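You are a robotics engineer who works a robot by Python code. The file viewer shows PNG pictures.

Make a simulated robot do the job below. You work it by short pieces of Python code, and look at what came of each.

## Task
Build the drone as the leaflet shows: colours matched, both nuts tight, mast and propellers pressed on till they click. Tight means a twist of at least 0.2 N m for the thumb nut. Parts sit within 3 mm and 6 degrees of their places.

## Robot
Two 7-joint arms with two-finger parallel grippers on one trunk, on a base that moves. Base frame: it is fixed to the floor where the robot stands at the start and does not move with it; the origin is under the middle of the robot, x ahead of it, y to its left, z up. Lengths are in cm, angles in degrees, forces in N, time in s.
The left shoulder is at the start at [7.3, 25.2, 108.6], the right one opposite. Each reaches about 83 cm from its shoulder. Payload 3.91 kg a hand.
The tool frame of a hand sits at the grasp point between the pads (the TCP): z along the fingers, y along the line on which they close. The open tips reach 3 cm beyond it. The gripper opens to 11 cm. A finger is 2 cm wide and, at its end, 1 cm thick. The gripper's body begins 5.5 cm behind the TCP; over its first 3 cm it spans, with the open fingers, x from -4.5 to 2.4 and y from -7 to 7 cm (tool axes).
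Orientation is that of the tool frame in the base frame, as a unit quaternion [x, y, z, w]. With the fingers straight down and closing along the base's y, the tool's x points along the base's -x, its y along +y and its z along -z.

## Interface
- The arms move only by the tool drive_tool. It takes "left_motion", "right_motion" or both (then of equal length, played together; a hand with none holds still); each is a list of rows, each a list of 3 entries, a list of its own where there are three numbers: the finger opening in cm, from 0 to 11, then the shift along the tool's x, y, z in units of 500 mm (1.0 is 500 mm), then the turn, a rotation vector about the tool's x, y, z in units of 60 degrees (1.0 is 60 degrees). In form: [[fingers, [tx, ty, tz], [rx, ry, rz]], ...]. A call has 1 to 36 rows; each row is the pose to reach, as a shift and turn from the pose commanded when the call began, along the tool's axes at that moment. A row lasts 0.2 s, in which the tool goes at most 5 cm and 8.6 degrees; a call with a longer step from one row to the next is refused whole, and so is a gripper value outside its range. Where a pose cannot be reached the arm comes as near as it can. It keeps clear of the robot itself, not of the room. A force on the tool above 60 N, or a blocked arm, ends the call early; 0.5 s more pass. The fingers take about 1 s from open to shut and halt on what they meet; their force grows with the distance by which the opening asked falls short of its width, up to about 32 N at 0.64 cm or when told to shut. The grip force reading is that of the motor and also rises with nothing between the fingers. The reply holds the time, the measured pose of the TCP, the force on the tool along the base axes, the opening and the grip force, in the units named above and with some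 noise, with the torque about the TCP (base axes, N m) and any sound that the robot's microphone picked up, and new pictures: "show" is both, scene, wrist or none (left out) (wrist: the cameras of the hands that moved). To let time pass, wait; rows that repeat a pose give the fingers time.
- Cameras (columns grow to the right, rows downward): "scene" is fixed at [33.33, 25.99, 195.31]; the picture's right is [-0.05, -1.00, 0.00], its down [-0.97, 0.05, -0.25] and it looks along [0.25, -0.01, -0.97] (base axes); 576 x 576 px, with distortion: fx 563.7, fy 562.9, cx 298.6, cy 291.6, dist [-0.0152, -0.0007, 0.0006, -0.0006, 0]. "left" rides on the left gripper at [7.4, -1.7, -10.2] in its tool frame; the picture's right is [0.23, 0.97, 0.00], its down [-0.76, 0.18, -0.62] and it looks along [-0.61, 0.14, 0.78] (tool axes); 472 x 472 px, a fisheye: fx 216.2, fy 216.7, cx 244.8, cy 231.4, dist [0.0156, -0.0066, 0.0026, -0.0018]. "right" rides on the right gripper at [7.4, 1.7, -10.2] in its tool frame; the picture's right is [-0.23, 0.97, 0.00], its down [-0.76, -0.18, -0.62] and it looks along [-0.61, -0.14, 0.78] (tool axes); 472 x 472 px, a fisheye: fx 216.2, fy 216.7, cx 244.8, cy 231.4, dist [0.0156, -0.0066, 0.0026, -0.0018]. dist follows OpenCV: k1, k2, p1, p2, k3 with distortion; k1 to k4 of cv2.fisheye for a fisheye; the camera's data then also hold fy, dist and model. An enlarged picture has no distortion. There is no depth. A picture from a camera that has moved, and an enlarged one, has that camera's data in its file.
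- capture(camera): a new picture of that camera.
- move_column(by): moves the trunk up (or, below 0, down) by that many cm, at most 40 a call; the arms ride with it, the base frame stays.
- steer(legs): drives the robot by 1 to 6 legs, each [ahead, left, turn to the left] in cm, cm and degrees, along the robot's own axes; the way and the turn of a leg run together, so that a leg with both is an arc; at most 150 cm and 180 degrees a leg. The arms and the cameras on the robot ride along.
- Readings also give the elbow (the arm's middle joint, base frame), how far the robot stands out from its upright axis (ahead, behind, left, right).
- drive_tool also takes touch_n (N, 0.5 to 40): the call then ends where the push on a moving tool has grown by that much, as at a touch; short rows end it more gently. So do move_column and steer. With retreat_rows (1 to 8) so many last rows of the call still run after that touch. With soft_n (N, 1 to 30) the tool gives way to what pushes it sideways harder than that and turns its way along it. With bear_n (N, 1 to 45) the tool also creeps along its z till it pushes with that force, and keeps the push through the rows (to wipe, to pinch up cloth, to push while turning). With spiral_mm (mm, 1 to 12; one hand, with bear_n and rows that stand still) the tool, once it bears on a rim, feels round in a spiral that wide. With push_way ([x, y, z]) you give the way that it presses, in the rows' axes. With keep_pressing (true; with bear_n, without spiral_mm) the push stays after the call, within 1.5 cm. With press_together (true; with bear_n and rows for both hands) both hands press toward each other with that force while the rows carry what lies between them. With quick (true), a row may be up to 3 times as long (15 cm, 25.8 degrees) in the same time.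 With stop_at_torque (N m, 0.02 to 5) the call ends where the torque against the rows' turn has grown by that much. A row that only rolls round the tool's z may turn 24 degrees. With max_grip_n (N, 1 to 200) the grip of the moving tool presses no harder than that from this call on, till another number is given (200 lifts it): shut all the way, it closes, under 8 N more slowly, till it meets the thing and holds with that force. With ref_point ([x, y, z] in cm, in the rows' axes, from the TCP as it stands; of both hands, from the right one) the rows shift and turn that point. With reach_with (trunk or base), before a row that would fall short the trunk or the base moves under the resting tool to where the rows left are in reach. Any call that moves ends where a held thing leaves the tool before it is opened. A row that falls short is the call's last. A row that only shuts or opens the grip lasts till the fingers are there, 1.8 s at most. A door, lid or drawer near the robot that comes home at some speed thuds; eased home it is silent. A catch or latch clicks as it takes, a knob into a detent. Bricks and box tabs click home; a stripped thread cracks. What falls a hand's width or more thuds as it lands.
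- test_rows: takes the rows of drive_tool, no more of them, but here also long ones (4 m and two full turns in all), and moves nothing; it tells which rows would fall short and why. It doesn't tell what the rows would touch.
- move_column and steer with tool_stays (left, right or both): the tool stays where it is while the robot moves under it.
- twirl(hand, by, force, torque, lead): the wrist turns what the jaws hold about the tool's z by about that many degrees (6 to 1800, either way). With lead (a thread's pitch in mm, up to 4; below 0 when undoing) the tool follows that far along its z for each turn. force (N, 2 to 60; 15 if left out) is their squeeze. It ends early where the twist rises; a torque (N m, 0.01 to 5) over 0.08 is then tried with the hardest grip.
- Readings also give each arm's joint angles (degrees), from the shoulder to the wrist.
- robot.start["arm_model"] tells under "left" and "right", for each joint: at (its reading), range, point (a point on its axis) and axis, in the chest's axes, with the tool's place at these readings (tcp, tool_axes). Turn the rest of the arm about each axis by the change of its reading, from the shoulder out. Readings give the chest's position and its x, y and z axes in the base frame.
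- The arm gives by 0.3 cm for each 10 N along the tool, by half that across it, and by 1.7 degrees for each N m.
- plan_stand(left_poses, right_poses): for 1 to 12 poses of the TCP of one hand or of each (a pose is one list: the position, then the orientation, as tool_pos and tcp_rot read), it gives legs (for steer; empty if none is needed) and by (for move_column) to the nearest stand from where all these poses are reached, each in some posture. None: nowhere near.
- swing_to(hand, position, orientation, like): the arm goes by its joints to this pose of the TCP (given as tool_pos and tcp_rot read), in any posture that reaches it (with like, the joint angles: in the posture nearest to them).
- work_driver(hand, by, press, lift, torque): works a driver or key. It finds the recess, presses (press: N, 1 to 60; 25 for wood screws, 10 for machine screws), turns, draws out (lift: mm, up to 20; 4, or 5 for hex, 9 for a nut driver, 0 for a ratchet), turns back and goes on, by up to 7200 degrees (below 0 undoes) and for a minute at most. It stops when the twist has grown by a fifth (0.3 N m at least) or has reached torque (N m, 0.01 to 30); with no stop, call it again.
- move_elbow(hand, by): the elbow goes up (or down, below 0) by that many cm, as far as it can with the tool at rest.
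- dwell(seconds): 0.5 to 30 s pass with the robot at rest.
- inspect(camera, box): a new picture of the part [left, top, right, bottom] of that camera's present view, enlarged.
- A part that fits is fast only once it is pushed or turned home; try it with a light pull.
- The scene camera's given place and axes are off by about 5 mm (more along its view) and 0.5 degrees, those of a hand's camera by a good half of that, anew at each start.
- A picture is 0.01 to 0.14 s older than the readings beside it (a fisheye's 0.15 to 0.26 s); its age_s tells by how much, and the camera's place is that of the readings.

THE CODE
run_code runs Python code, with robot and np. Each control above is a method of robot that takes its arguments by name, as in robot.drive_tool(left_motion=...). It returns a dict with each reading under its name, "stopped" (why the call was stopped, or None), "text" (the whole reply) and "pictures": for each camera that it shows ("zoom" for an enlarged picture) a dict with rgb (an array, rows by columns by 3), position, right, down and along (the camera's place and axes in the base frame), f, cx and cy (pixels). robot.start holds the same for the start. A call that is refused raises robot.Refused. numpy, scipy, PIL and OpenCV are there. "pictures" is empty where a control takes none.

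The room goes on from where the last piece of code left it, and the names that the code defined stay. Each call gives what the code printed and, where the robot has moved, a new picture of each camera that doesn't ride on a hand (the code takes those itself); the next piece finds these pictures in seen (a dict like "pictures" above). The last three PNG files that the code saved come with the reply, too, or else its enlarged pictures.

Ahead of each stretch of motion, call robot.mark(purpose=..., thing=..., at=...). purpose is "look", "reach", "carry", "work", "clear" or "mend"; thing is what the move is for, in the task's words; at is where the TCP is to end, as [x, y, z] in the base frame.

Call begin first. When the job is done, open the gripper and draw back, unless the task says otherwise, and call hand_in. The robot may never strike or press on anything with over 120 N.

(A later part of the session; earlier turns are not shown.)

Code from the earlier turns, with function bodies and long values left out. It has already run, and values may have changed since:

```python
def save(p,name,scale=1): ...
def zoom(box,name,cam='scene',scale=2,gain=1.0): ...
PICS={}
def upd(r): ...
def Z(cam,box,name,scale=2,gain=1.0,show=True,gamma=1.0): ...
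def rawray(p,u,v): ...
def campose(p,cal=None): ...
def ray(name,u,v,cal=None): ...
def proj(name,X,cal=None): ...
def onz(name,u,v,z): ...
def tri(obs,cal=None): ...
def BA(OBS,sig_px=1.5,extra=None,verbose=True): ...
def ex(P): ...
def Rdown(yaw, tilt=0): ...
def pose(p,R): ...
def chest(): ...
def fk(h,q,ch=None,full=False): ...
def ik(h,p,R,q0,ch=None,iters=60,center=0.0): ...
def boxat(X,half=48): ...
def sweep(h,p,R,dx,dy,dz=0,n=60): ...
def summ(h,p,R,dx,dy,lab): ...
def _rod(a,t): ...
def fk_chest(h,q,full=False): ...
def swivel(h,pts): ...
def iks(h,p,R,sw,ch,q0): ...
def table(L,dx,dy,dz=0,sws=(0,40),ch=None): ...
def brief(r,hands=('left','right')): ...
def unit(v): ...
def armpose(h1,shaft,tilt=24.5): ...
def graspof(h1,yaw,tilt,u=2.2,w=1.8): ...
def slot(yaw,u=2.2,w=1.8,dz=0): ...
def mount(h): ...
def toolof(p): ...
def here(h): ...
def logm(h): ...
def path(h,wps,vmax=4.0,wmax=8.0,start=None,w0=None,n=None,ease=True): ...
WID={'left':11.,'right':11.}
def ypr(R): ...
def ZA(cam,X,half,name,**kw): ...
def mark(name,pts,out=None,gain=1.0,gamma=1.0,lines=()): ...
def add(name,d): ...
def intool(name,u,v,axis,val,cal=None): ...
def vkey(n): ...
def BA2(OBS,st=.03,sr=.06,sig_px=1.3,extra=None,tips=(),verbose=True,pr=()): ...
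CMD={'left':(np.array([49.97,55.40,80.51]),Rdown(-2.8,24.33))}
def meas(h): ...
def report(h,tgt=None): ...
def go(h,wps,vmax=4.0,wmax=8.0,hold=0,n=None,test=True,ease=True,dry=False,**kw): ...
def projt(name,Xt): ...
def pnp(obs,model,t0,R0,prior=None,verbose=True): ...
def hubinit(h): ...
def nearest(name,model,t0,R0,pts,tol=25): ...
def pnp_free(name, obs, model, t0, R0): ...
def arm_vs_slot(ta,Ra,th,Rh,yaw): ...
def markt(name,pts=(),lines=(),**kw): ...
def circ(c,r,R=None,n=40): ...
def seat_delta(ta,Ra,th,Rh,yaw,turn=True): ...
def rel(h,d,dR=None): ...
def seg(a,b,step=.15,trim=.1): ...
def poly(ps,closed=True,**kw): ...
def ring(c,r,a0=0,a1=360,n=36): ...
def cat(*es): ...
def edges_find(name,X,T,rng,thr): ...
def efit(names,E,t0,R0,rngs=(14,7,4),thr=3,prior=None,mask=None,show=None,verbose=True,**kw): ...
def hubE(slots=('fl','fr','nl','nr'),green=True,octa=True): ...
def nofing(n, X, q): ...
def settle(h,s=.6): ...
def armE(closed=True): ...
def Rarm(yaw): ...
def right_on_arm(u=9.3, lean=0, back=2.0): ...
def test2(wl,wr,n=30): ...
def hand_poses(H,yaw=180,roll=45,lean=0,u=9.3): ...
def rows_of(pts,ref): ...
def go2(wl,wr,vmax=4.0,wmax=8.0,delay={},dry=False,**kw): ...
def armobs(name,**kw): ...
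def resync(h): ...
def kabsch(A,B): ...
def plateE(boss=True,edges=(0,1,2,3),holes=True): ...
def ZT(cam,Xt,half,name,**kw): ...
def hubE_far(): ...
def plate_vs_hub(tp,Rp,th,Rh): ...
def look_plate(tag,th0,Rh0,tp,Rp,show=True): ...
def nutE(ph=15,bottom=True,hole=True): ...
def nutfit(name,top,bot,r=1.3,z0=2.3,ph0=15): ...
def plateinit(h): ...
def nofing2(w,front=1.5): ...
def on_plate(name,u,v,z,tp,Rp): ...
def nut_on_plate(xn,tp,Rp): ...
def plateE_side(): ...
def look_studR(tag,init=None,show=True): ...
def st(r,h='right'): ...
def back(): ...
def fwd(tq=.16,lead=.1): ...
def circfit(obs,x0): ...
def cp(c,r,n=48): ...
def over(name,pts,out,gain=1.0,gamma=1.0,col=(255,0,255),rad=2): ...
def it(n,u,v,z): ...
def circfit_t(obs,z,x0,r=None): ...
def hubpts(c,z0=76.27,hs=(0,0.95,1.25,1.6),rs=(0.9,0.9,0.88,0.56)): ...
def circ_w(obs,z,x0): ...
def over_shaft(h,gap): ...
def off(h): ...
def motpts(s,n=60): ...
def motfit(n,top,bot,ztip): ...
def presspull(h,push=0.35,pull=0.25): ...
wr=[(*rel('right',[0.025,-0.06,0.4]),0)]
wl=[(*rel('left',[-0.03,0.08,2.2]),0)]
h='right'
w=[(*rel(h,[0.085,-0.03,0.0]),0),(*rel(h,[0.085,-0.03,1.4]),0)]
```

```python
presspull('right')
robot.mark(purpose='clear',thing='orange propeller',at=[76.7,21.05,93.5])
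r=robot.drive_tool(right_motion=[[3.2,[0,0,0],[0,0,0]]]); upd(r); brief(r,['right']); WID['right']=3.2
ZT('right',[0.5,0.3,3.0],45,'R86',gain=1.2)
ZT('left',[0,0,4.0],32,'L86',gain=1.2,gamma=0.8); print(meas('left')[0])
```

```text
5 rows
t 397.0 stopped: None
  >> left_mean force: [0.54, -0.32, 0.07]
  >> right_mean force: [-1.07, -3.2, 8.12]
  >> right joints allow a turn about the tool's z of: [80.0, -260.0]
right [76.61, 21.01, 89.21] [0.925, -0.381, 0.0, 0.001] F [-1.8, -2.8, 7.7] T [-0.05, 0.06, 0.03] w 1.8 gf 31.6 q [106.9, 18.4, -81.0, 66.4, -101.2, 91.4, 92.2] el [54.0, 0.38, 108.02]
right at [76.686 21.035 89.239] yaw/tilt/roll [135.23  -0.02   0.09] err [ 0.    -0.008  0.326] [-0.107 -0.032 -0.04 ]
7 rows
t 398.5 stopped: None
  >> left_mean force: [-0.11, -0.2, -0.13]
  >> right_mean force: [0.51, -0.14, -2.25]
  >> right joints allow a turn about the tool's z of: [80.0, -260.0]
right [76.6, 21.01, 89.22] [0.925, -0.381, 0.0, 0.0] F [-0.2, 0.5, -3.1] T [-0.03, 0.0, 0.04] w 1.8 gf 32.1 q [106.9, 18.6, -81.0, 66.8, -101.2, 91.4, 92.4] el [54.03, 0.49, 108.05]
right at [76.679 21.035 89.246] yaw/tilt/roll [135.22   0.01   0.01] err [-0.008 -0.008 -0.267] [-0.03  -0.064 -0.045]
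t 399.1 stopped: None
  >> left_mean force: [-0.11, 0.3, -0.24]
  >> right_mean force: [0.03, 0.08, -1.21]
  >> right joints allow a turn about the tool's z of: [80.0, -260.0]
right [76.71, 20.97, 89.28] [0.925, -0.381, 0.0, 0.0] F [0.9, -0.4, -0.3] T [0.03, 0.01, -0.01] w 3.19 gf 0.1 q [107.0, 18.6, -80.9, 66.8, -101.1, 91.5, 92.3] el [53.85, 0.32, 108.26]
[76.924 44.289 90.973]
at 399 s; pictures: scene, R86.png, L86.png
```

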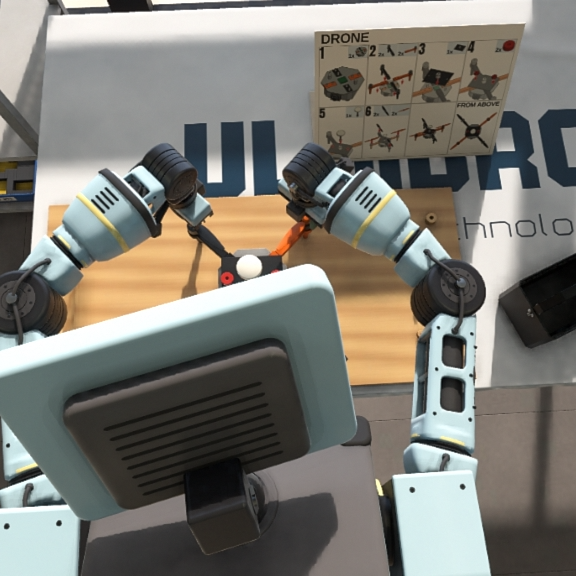

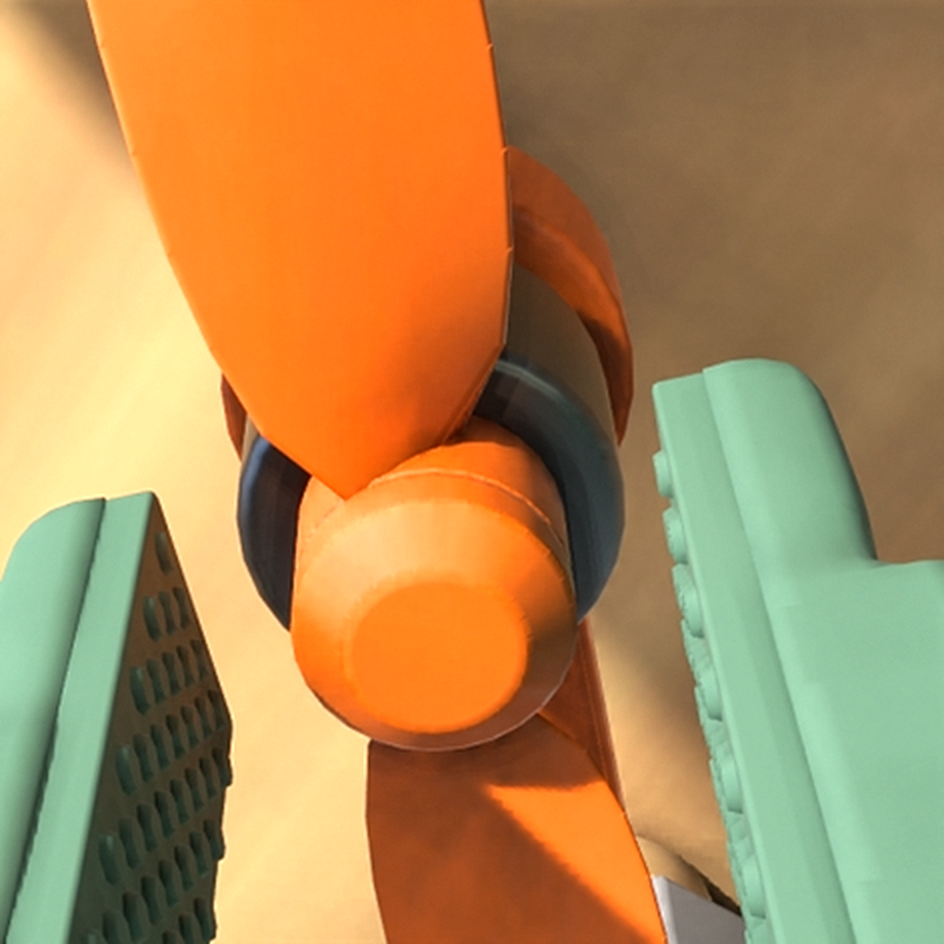

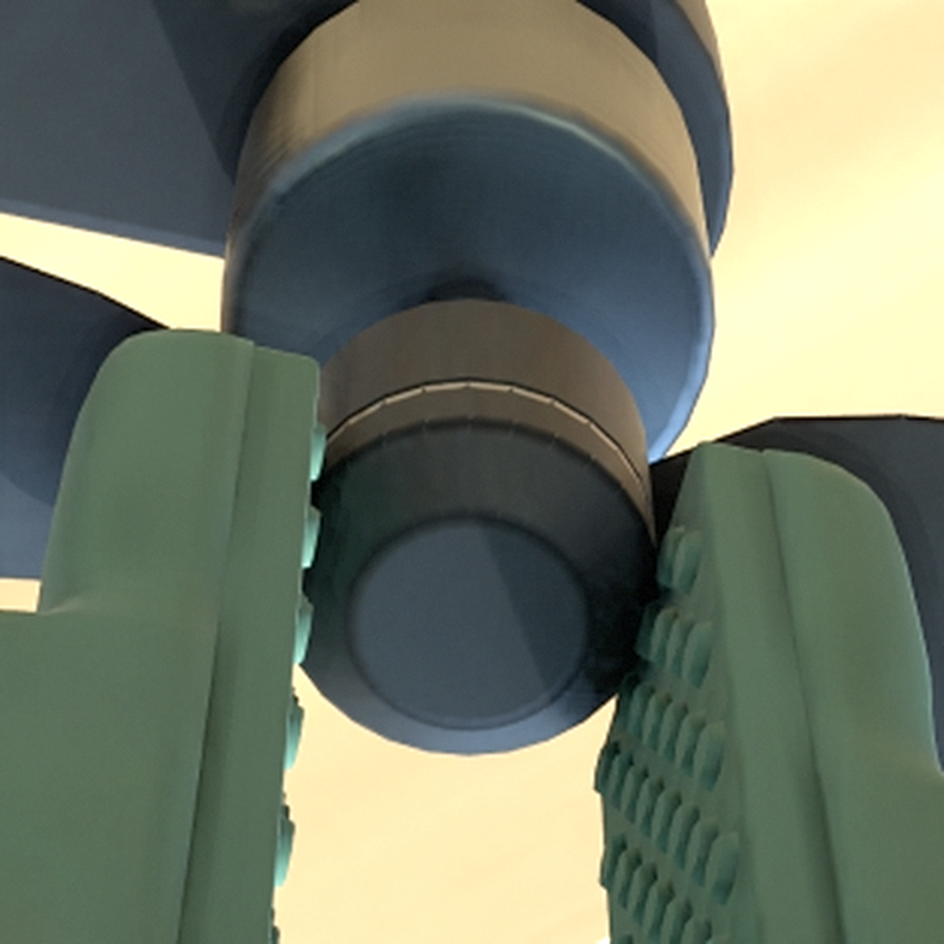

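```python
h='left'
robot.mark(purpose='work',thing='black propeller',at=[76.85,44.3,89.8])
w=[(*rel(h,[0.05,-0.04,0.15]),0),(*rel(h,[0.05,-0.04,1.8]),0)]
r=go(h,w,vmax=0.16,ease=False,touch_n=7)
settle(h,0.5)
ZT('left',[0,0,3.5],32,'L87',gain=1.2,gamma=0.8)
```

```text
12 rows
t 402.1 stopped: stopped in row 12 (left hand): the force on the tool changed by as much as was asked; the commanded pose now lies on the row's line, as far along as the tool got
  >> left joints allow a turn about the tool's z of: [170.0, -170.0]
  >> heard: snap
  >> stopped in row 12 (left hand): the force on the tool changed by as much as was asked; the commanded pose now lies on the row's line, as far along as the tool got
left [76.77, 44.39, 89.92] [0.385, 0.923, 0.0, 0.002] F [-0.1, -0.7, 1.1] T [0.0, 0.02, -0.02] w 1.73 gf 32.4 q [114.4, 16.6, -93.6, 64.9, 89.4, -84.7, 2.9] el [54.22, 64.66, 111.49]
left at [76.8   44.357 89.94 ] yaw/tilt/roll [-45.24   0.21   0.1 ] err [-0.032 -0.063  0.67 ] [-0.077 -0.214 -0.237]
left at [76.794 44.348 89.938] yaw/tilt/roll [-45.23   0.14   0.07] err [-0.006 -0.009 -0.001] [0.026 0.061 0.006]
at 403 s; pictures: scene, L87.png
```

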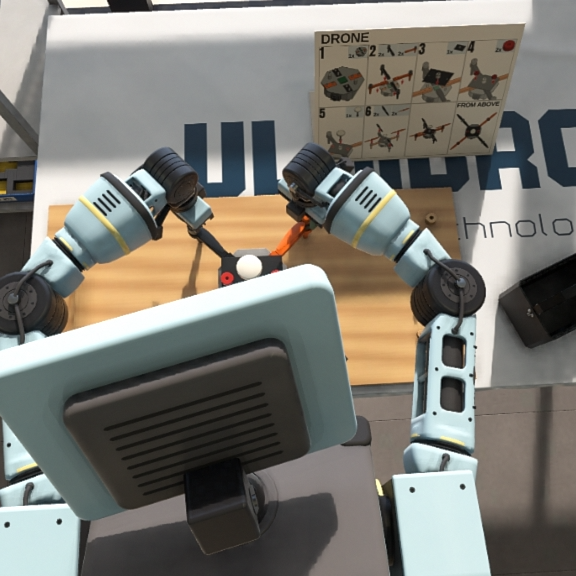

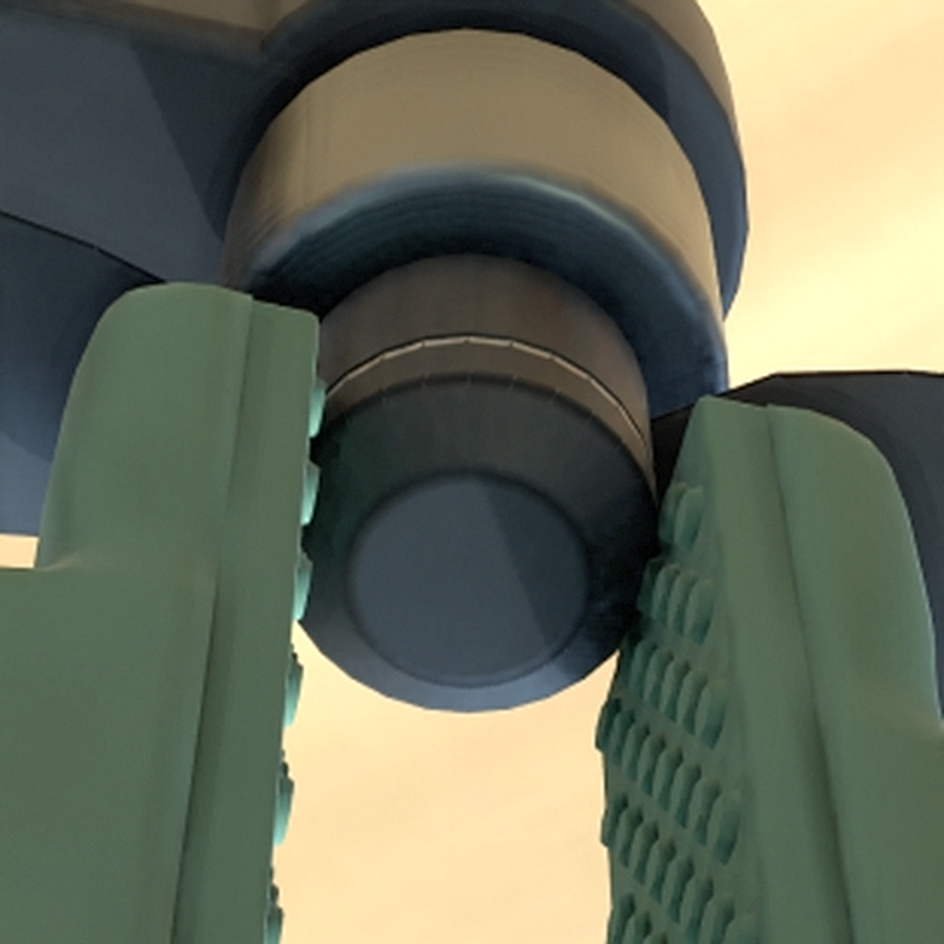

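```python
presspull('left',0.35,0.3)
robot.mark(purpose='clear',thing='black propeller',at=[76.8,44.35,95])
r=robot.drive_tool(left_motion=[[2.8,[0,0,0],[0,0,0]]]); upd(r); brief(r,['left']); WID['left']=2.8
ZT('left',[0,0,3.5],45,'L88',gain=1.2,gamma=0.8); print(meas('left')[0])
```

```text
5 rows
t 403.6 stopped: None
  >> left_mean force: [-2.1, 1.39, 7.92]
  >> right_mean force: [-0.13, 0.11, -0.07]
  >> left joints allow a turn about the tool's z of: [170.0, -170.0]
left [76.79, 44.37, 89.91] [0.385, 0.923, 0.0, 0.001] F [-3.0, 1.7, 8.2] T [-0.01, 0.09, -0.03] w 1.73 gf 31.8 q [114.3, 16.3, -93.6, 64.4, 89.4, -84.9, 2.6] el [53.89, 65.34, 111.68]
left at [76.821 44.339 89.933] yaw/tilt/roll [-45.25   0.11   0.06] err [ 0.02  -0.017  0.343] [ 0.045  0.096 -0.017]
7 rows
t 405.1 stopped: None
  >> left_mean force: [0.0, -0.31, -2.29]
  >> right_mean force: [-0.19, -0.01, 0.41]
  >> left joints allow a turn about the tool's z of: [170.0, -170.0]
left [76.78, 44.37, 89.92] [0.385, 0.923, 0.0, 0.001] F [-1.0, -0.4, -2.6] T [-0.08, 0.02, -0.02] w 1.73 gf 31.8 q [114.3, 16.6, -93.5, 64.9, 89.3, -84.9, 2.9] el [54.24, 64.96, 111.42]
left at [76.814 44.341 89.941] yaw/tilt/roll [-45.25   0.13   0.06] err [ 0.016 -0.017 -0.298] [ 0.022  0.08  -0.011]
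t 405.7 stopped: None
  >> left_mean force: [-0.17, -0.3, -1.06]
  >> right_mean force: [-0.43, 0.22, -0.01]
  >> left joints allow a turn about the tool's z of: [170.0, -170.0]
left [76.76, 44.32, 89.97] [0.385, 0.923, 0.0, 0.001] F [-0.5, 0.3, 0.3] T [0.01, 0.04, 0.0] w 2.82 gf 0.0 q [114.4, 16.4, -93.4, 64.4, 89.4, -85.0, 2.6] el [54.08, 65.11, 111.42]
[76.865 44.325 90.039]
at 406 s; pictures: scene, L88.png
```

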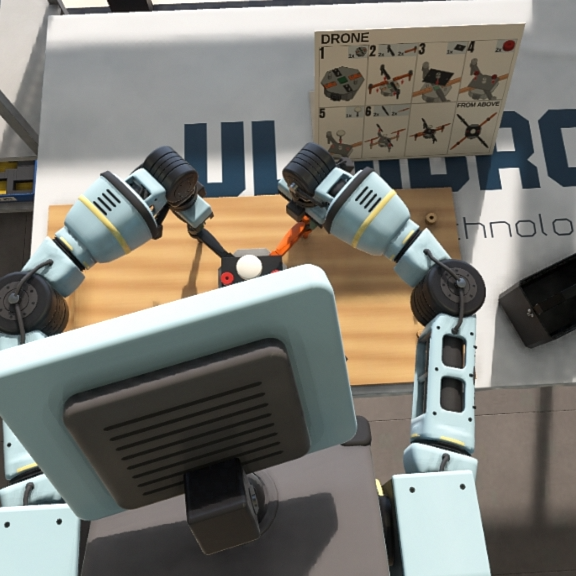

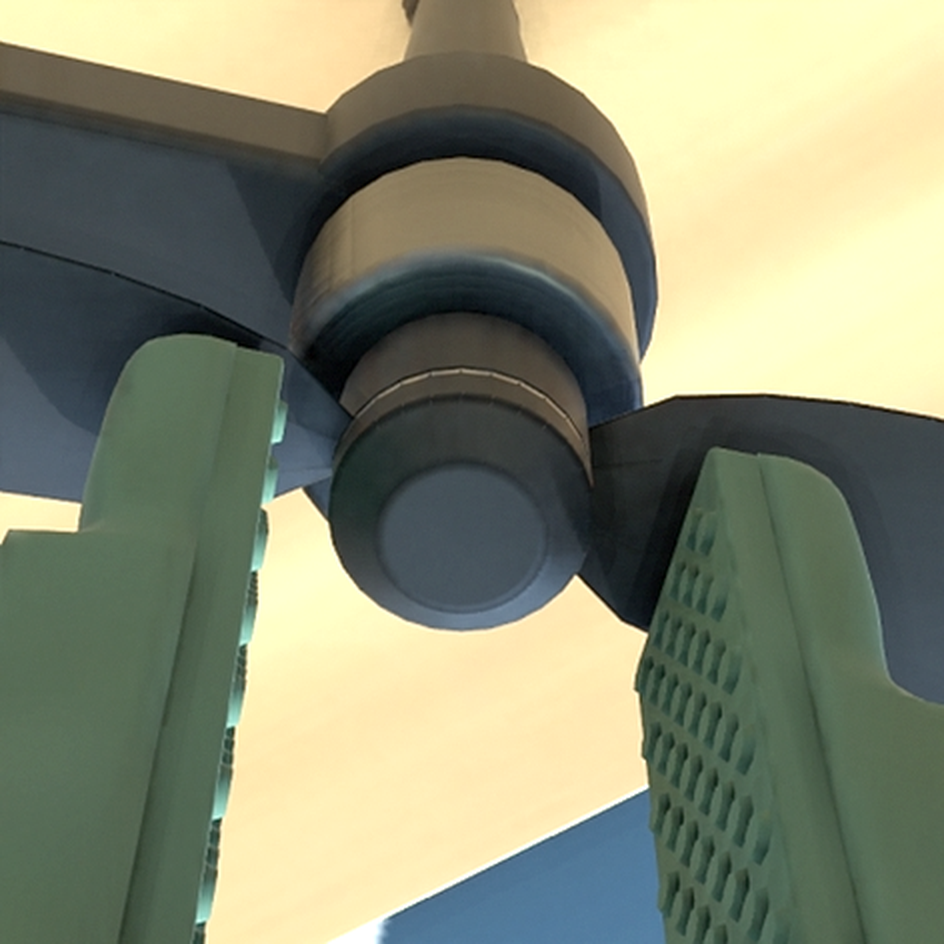

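```python
resync('left'); resync('right')
pl,Rl=CMD['left'][:2]; pr,Rr=CMD['right'][:2]
wl=[(pl+[0,0,4],Rl,3.5),(np.array([74,48,101.]),Rdown(-62),7),(np.array([67,53,107.]),Rdown(-90),9)]
wr=[(pr+[0,0,4],Rr,3.5),(np.array([74,17.5,101.]),Rdown(-242),7),(np.array([67,12.5,107.]),Rdown(-262),9)]
robot.mark(purpose='clear',thing='drone',at=[67,12.5,107])
r=go2(wl,wr,vmax=3.0)
settle('right',0.6)
here('left'); save(PICS['left'],'l.png',2); here('right'); save(PICS['right'],'r.png',2)
ZA('scene',[68,32.6,86],105,'Sfin',gain=1.1)
```

```text
10 rows
t 408.5 stopped: None
  >> left joints allow a turn about the tool's z of: [140.0, -210.0]
  >> right joints allow a turn about the tool's z of: [30.0, -310.0]
left [66.91, 52.99, 107.03] [0.707, 0.708, 0.002, 0.0] F [1.3, -0.4, 0.0] T [0.01, -0.03, -0.01] w 9.0 gf 0.2 q [128.6, 38.5, -84.6, 95.5, 100.2, -101.6, -32.0] el [48.5, 76.97, 119.23]
right [66.94, 12.17, 106.97] [0.755, -0.656, 0.002, -0.001] F [-0.1, -0.2, -0.2] T [0.01, -0.01, 0.02] w 9.01 gf 0.0 q [127.3, 40.9, -82.7, 96.7, -80.6, 102.8, 139.7] el [48.2, -11.29, 118.61]
left at [ 66.97   52.934 107.055] yaw/tilt/roll [-89.94  -0.1    0.16] err [-0.03  -0.066  0.055] [ 0.103 -0.163  0.059]
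right at [ 66.92   12.192 106.988] yaw/tilt/roll [97.98 -0.05 -0.2 ] err [-0.08  -0.308 -0.012] [-0.018 -0.208 -0.024]
right at [ 66.938  12.176 106.968] yaw/tilt/roll [97.97 -0.   -0.15] err [-0.062 -0.324 -0.032] [ 0.018 -0.153 -0.025]
at 409 s; pictures: scene, l.png, r.png, Sfin.png
```

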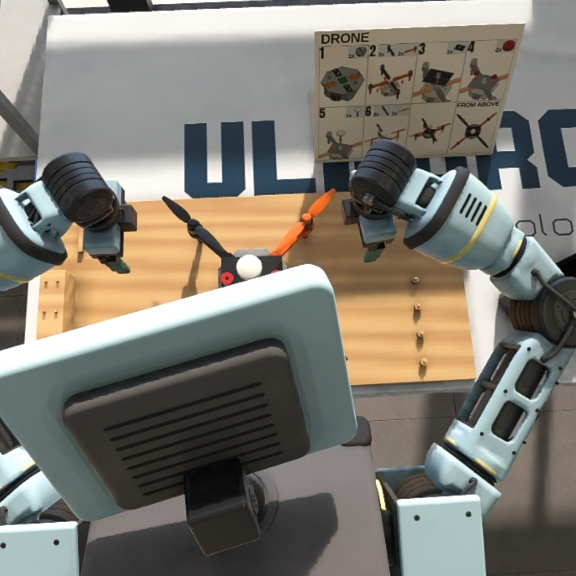

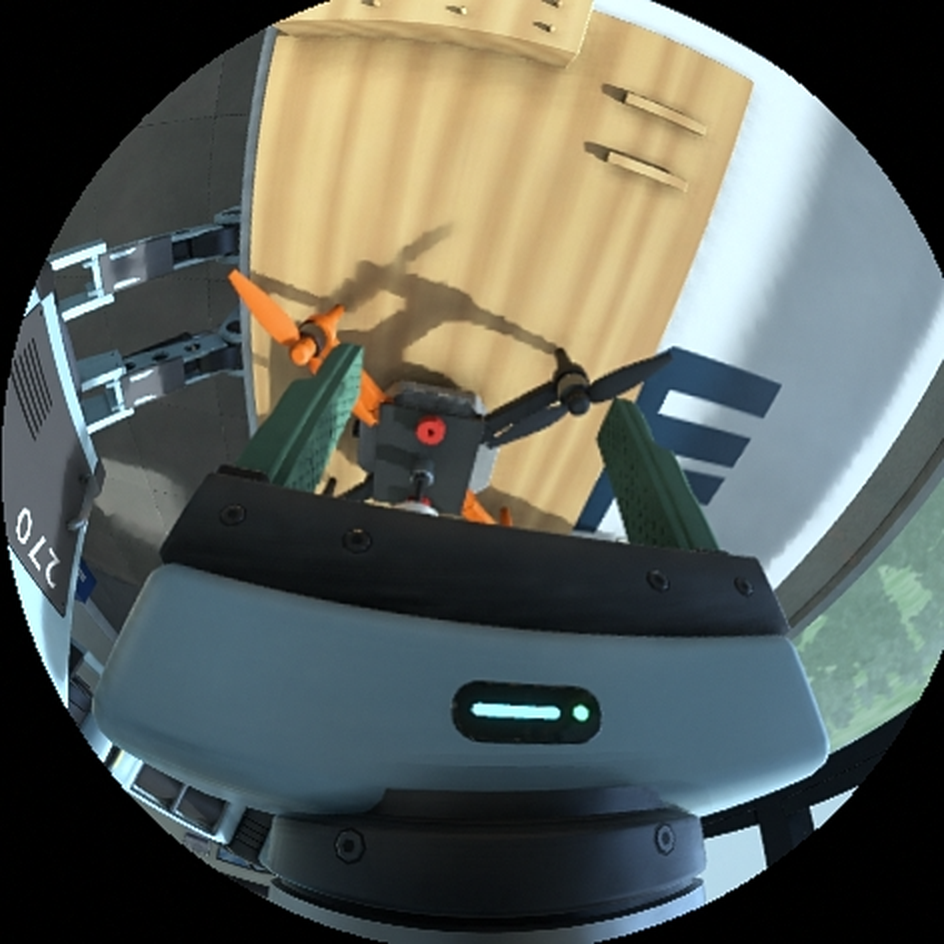

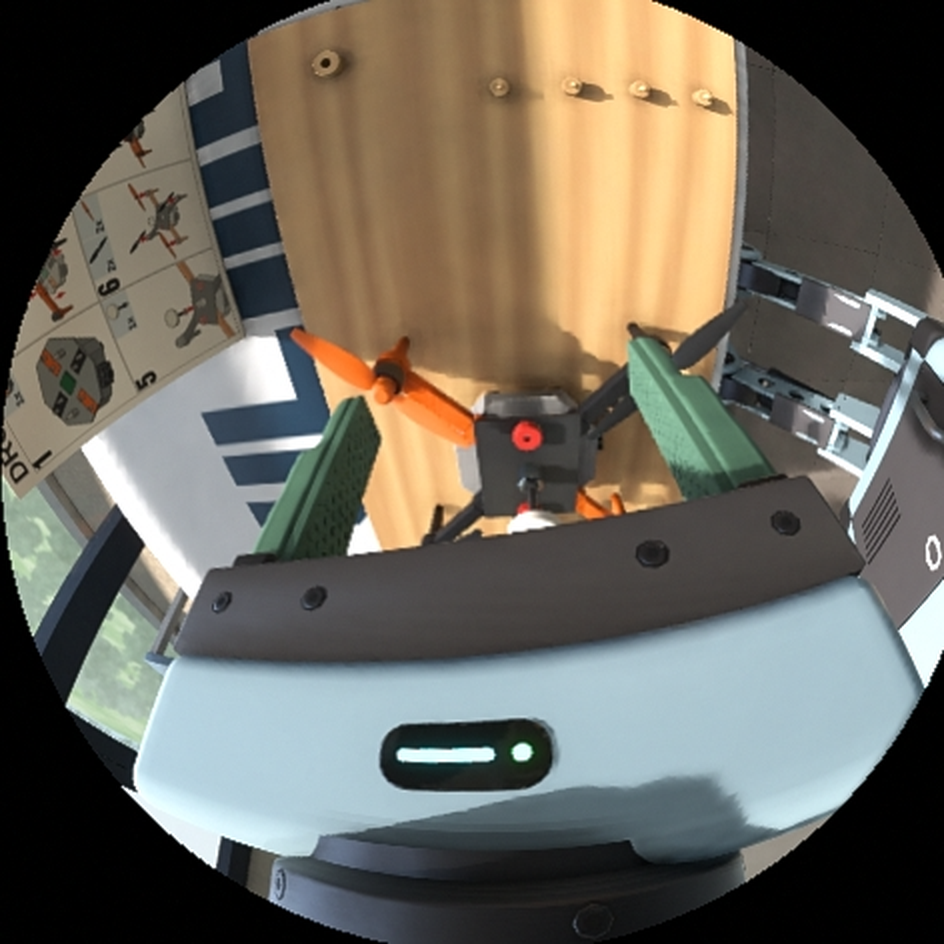

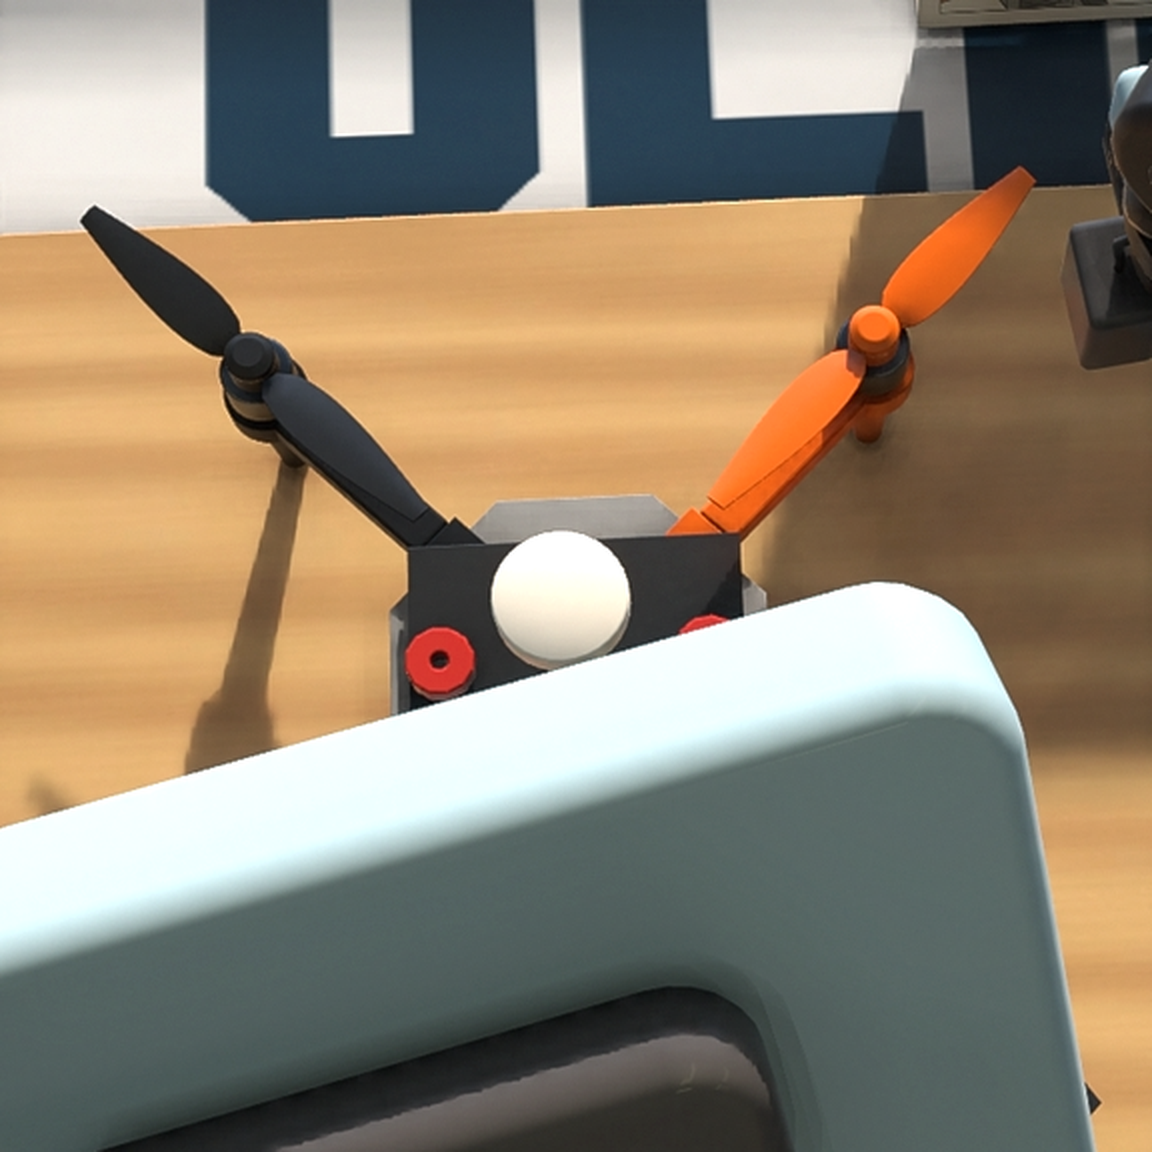

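```python
C=np.array([65.05,32.7])
for nm,n,tip,hub in [('FL','Sfin',(88,213),(246,353)),('FR','Sfin',(1028,173),(875,324)),('NL','left',(233,273),(301,353))]:
    t=onz(n,*tip,86.45); hb=onz(n,*hub,87.45); d=t-hb
    print(nm,'hub',hb.round(2),'blade dir',np.degrees(np.arctan2(d[1],d[0])).round(1),'len',np.linalg.norm(d[:2]).round(2))
t=onz('right',742,306,86.45); d=t[:2]-np.array([53.43,21.03]); print('NR',np.degrees(np.arctan2(d[1],d[0])).round(1),np.linalg.norm(d).round(2))
print('mast top',onz('Sfin',561,594,92.7))
ZA('left',[65.1,35.5,85],38,'Lfin',gain=1.3,gamma=0.85)
ZA('right',[65.1,29.5,85],38,'Rfin',gain=1.3,gamma=0.85)
Z('scene',[440,100,500,160],'lf8',gain=1.3)
```

```text
FL hub [76.72 44.53 87.45] blade dir 44.0 len 8.8
FR hub [76.78 21.21 87.45] blade dir -44.7 len 8.81
NL hub [53.82 44.46 87.45] blade dir 139.1 len 8.75
NR -135.3 8.35
mast top [65.218 32.811 92.7  ]
at 409 s; pictures: Lfin.png, Rfin.png, lf8.png
```

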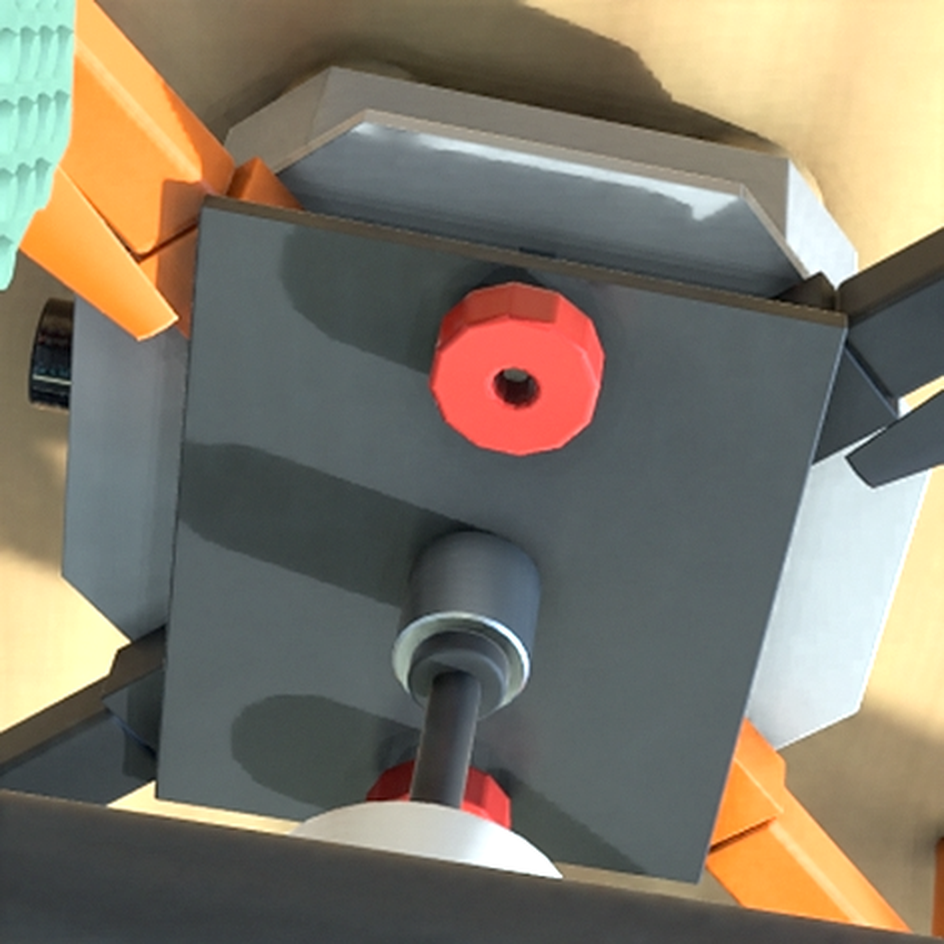

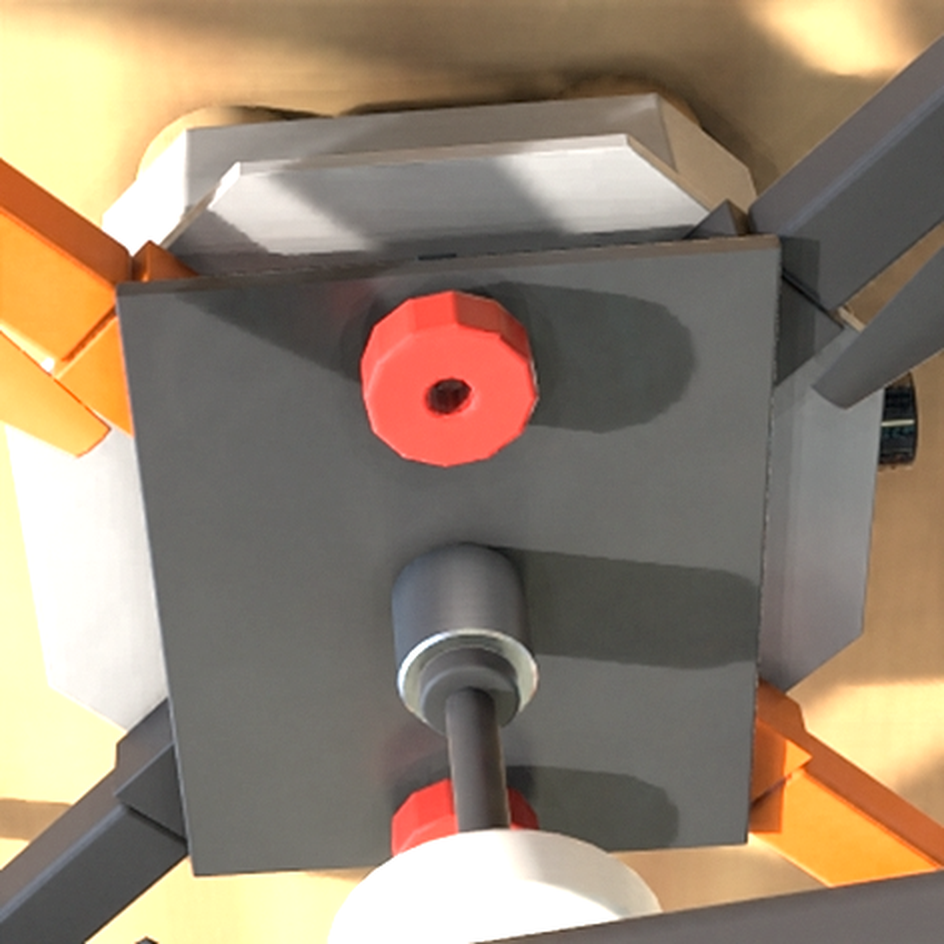

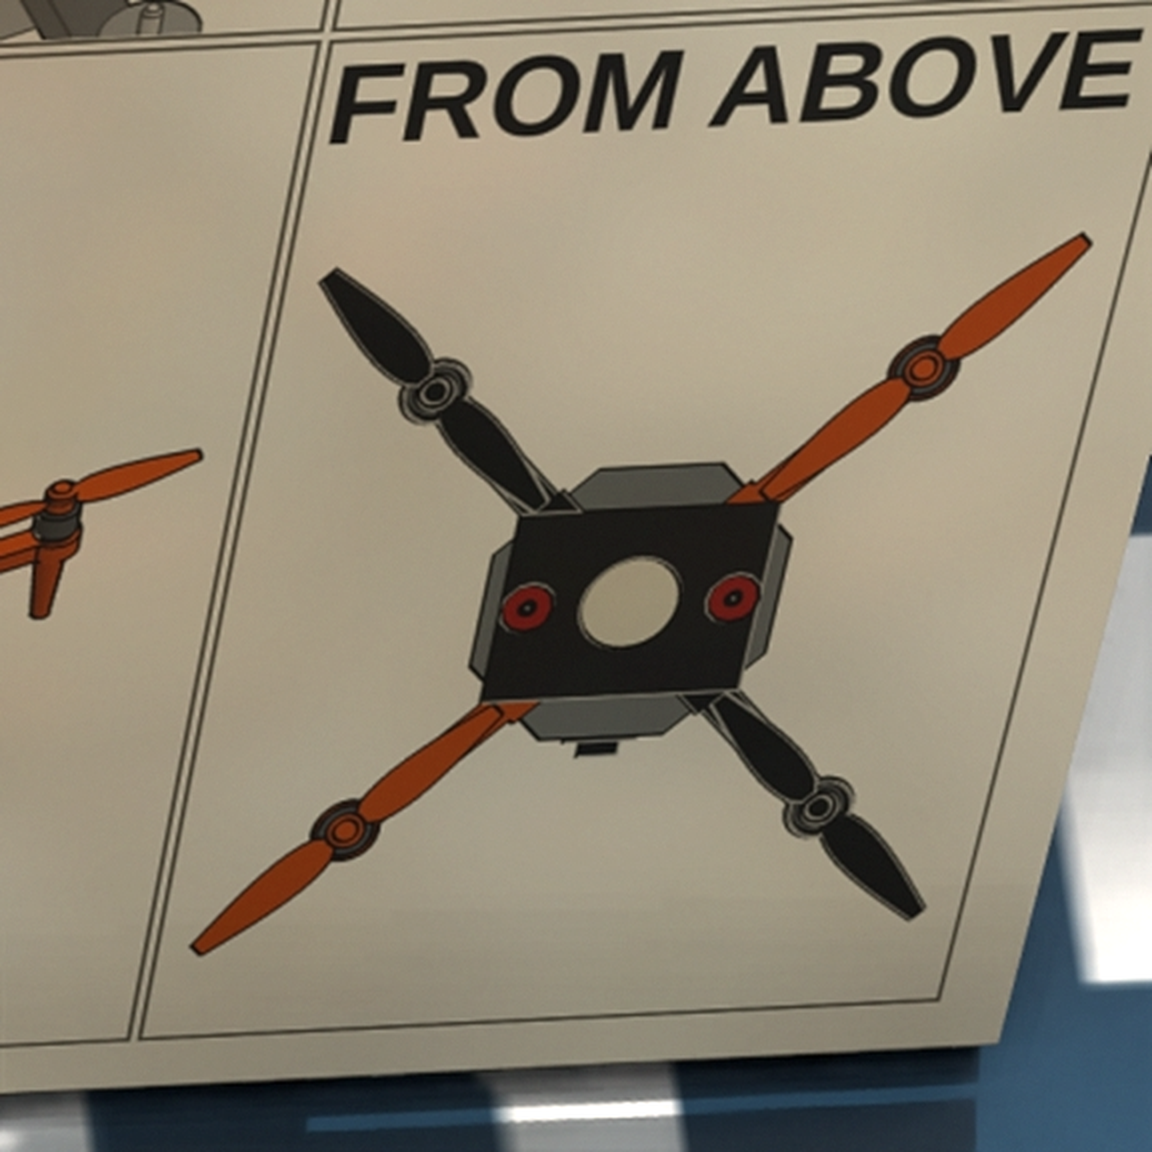

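```python
ZA('left',[50.5,47.5,86.5],40,'Lnl',gain=1.0)
a=onz('Lfin',157,329,86.45); print('inner tip',a, np.degrees(np.arctan2(*(np.array([53.42,44.5])-a[:2])[::-1])))
a=onz('Rfin',830,399,86.45); print('NR inner tip',a, np.degrees(np.arctan2(*(np.array([53.43,21.03])-a[:2])[::-1])))
print('nut tops',onz('Lfin',516,387,85.3),onz('Rfin',449,396,85.3))
```

```text
inner tip [60.137 38.128 86.45 ] 136.50952289638997
NR inner tip [59.759 27.47  86.45 ] -134.50370259037643
nut tops [65.313 37.463 85.3  ] [65.152 27.776 85.3  ]
at 409 s; pictures: Lnl.png
```

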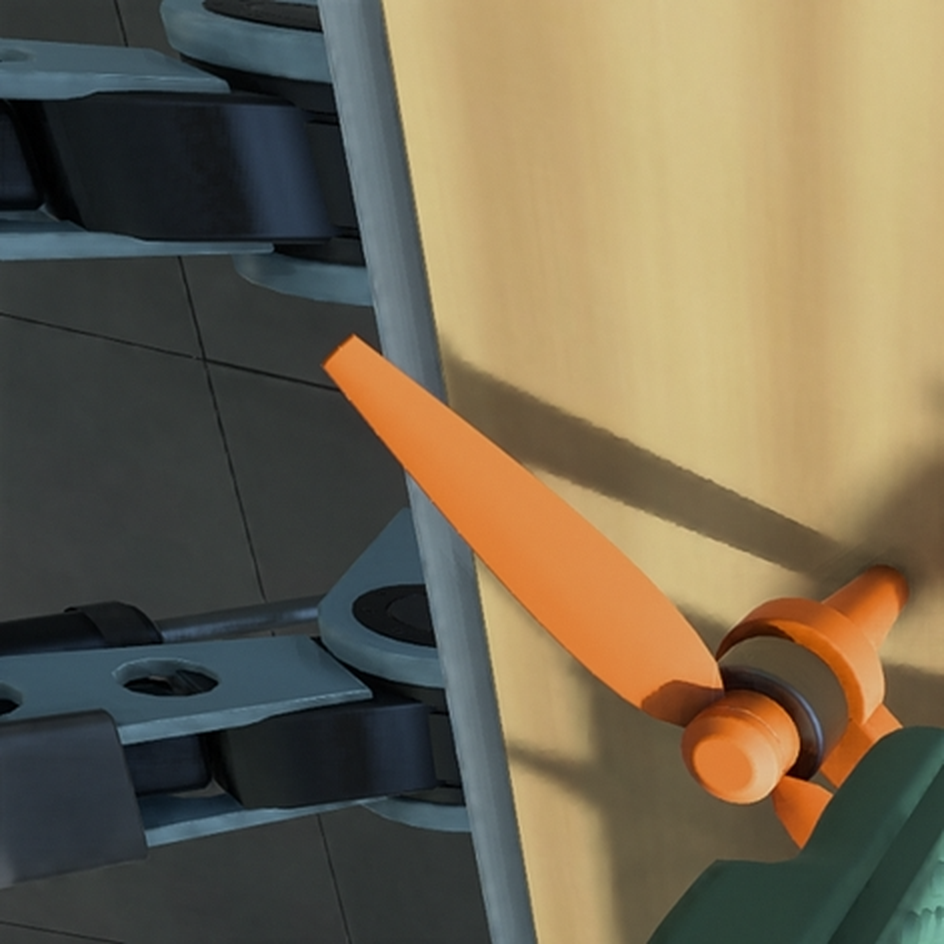

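```python
o=onz('Lnl',338,351,86.45); i_=onz('Lfin',157,329,86.45); d=o-i_
print(o,i_,np.degrees(np.arctan2(d[1],d[0])),np.linalg.norm(d),onz('Lnl',720,766,87.45))
```

```text
[47.074 50.148 86.45 ] [60.137 38.128 86.45 ] 137.38014744097927 17.75203361746438 [53.527 44.134 87.45 ]
at 409 s; pictures: none, as the robot has not moved
```

Request:
hand_in()

```text
Handed in.
```

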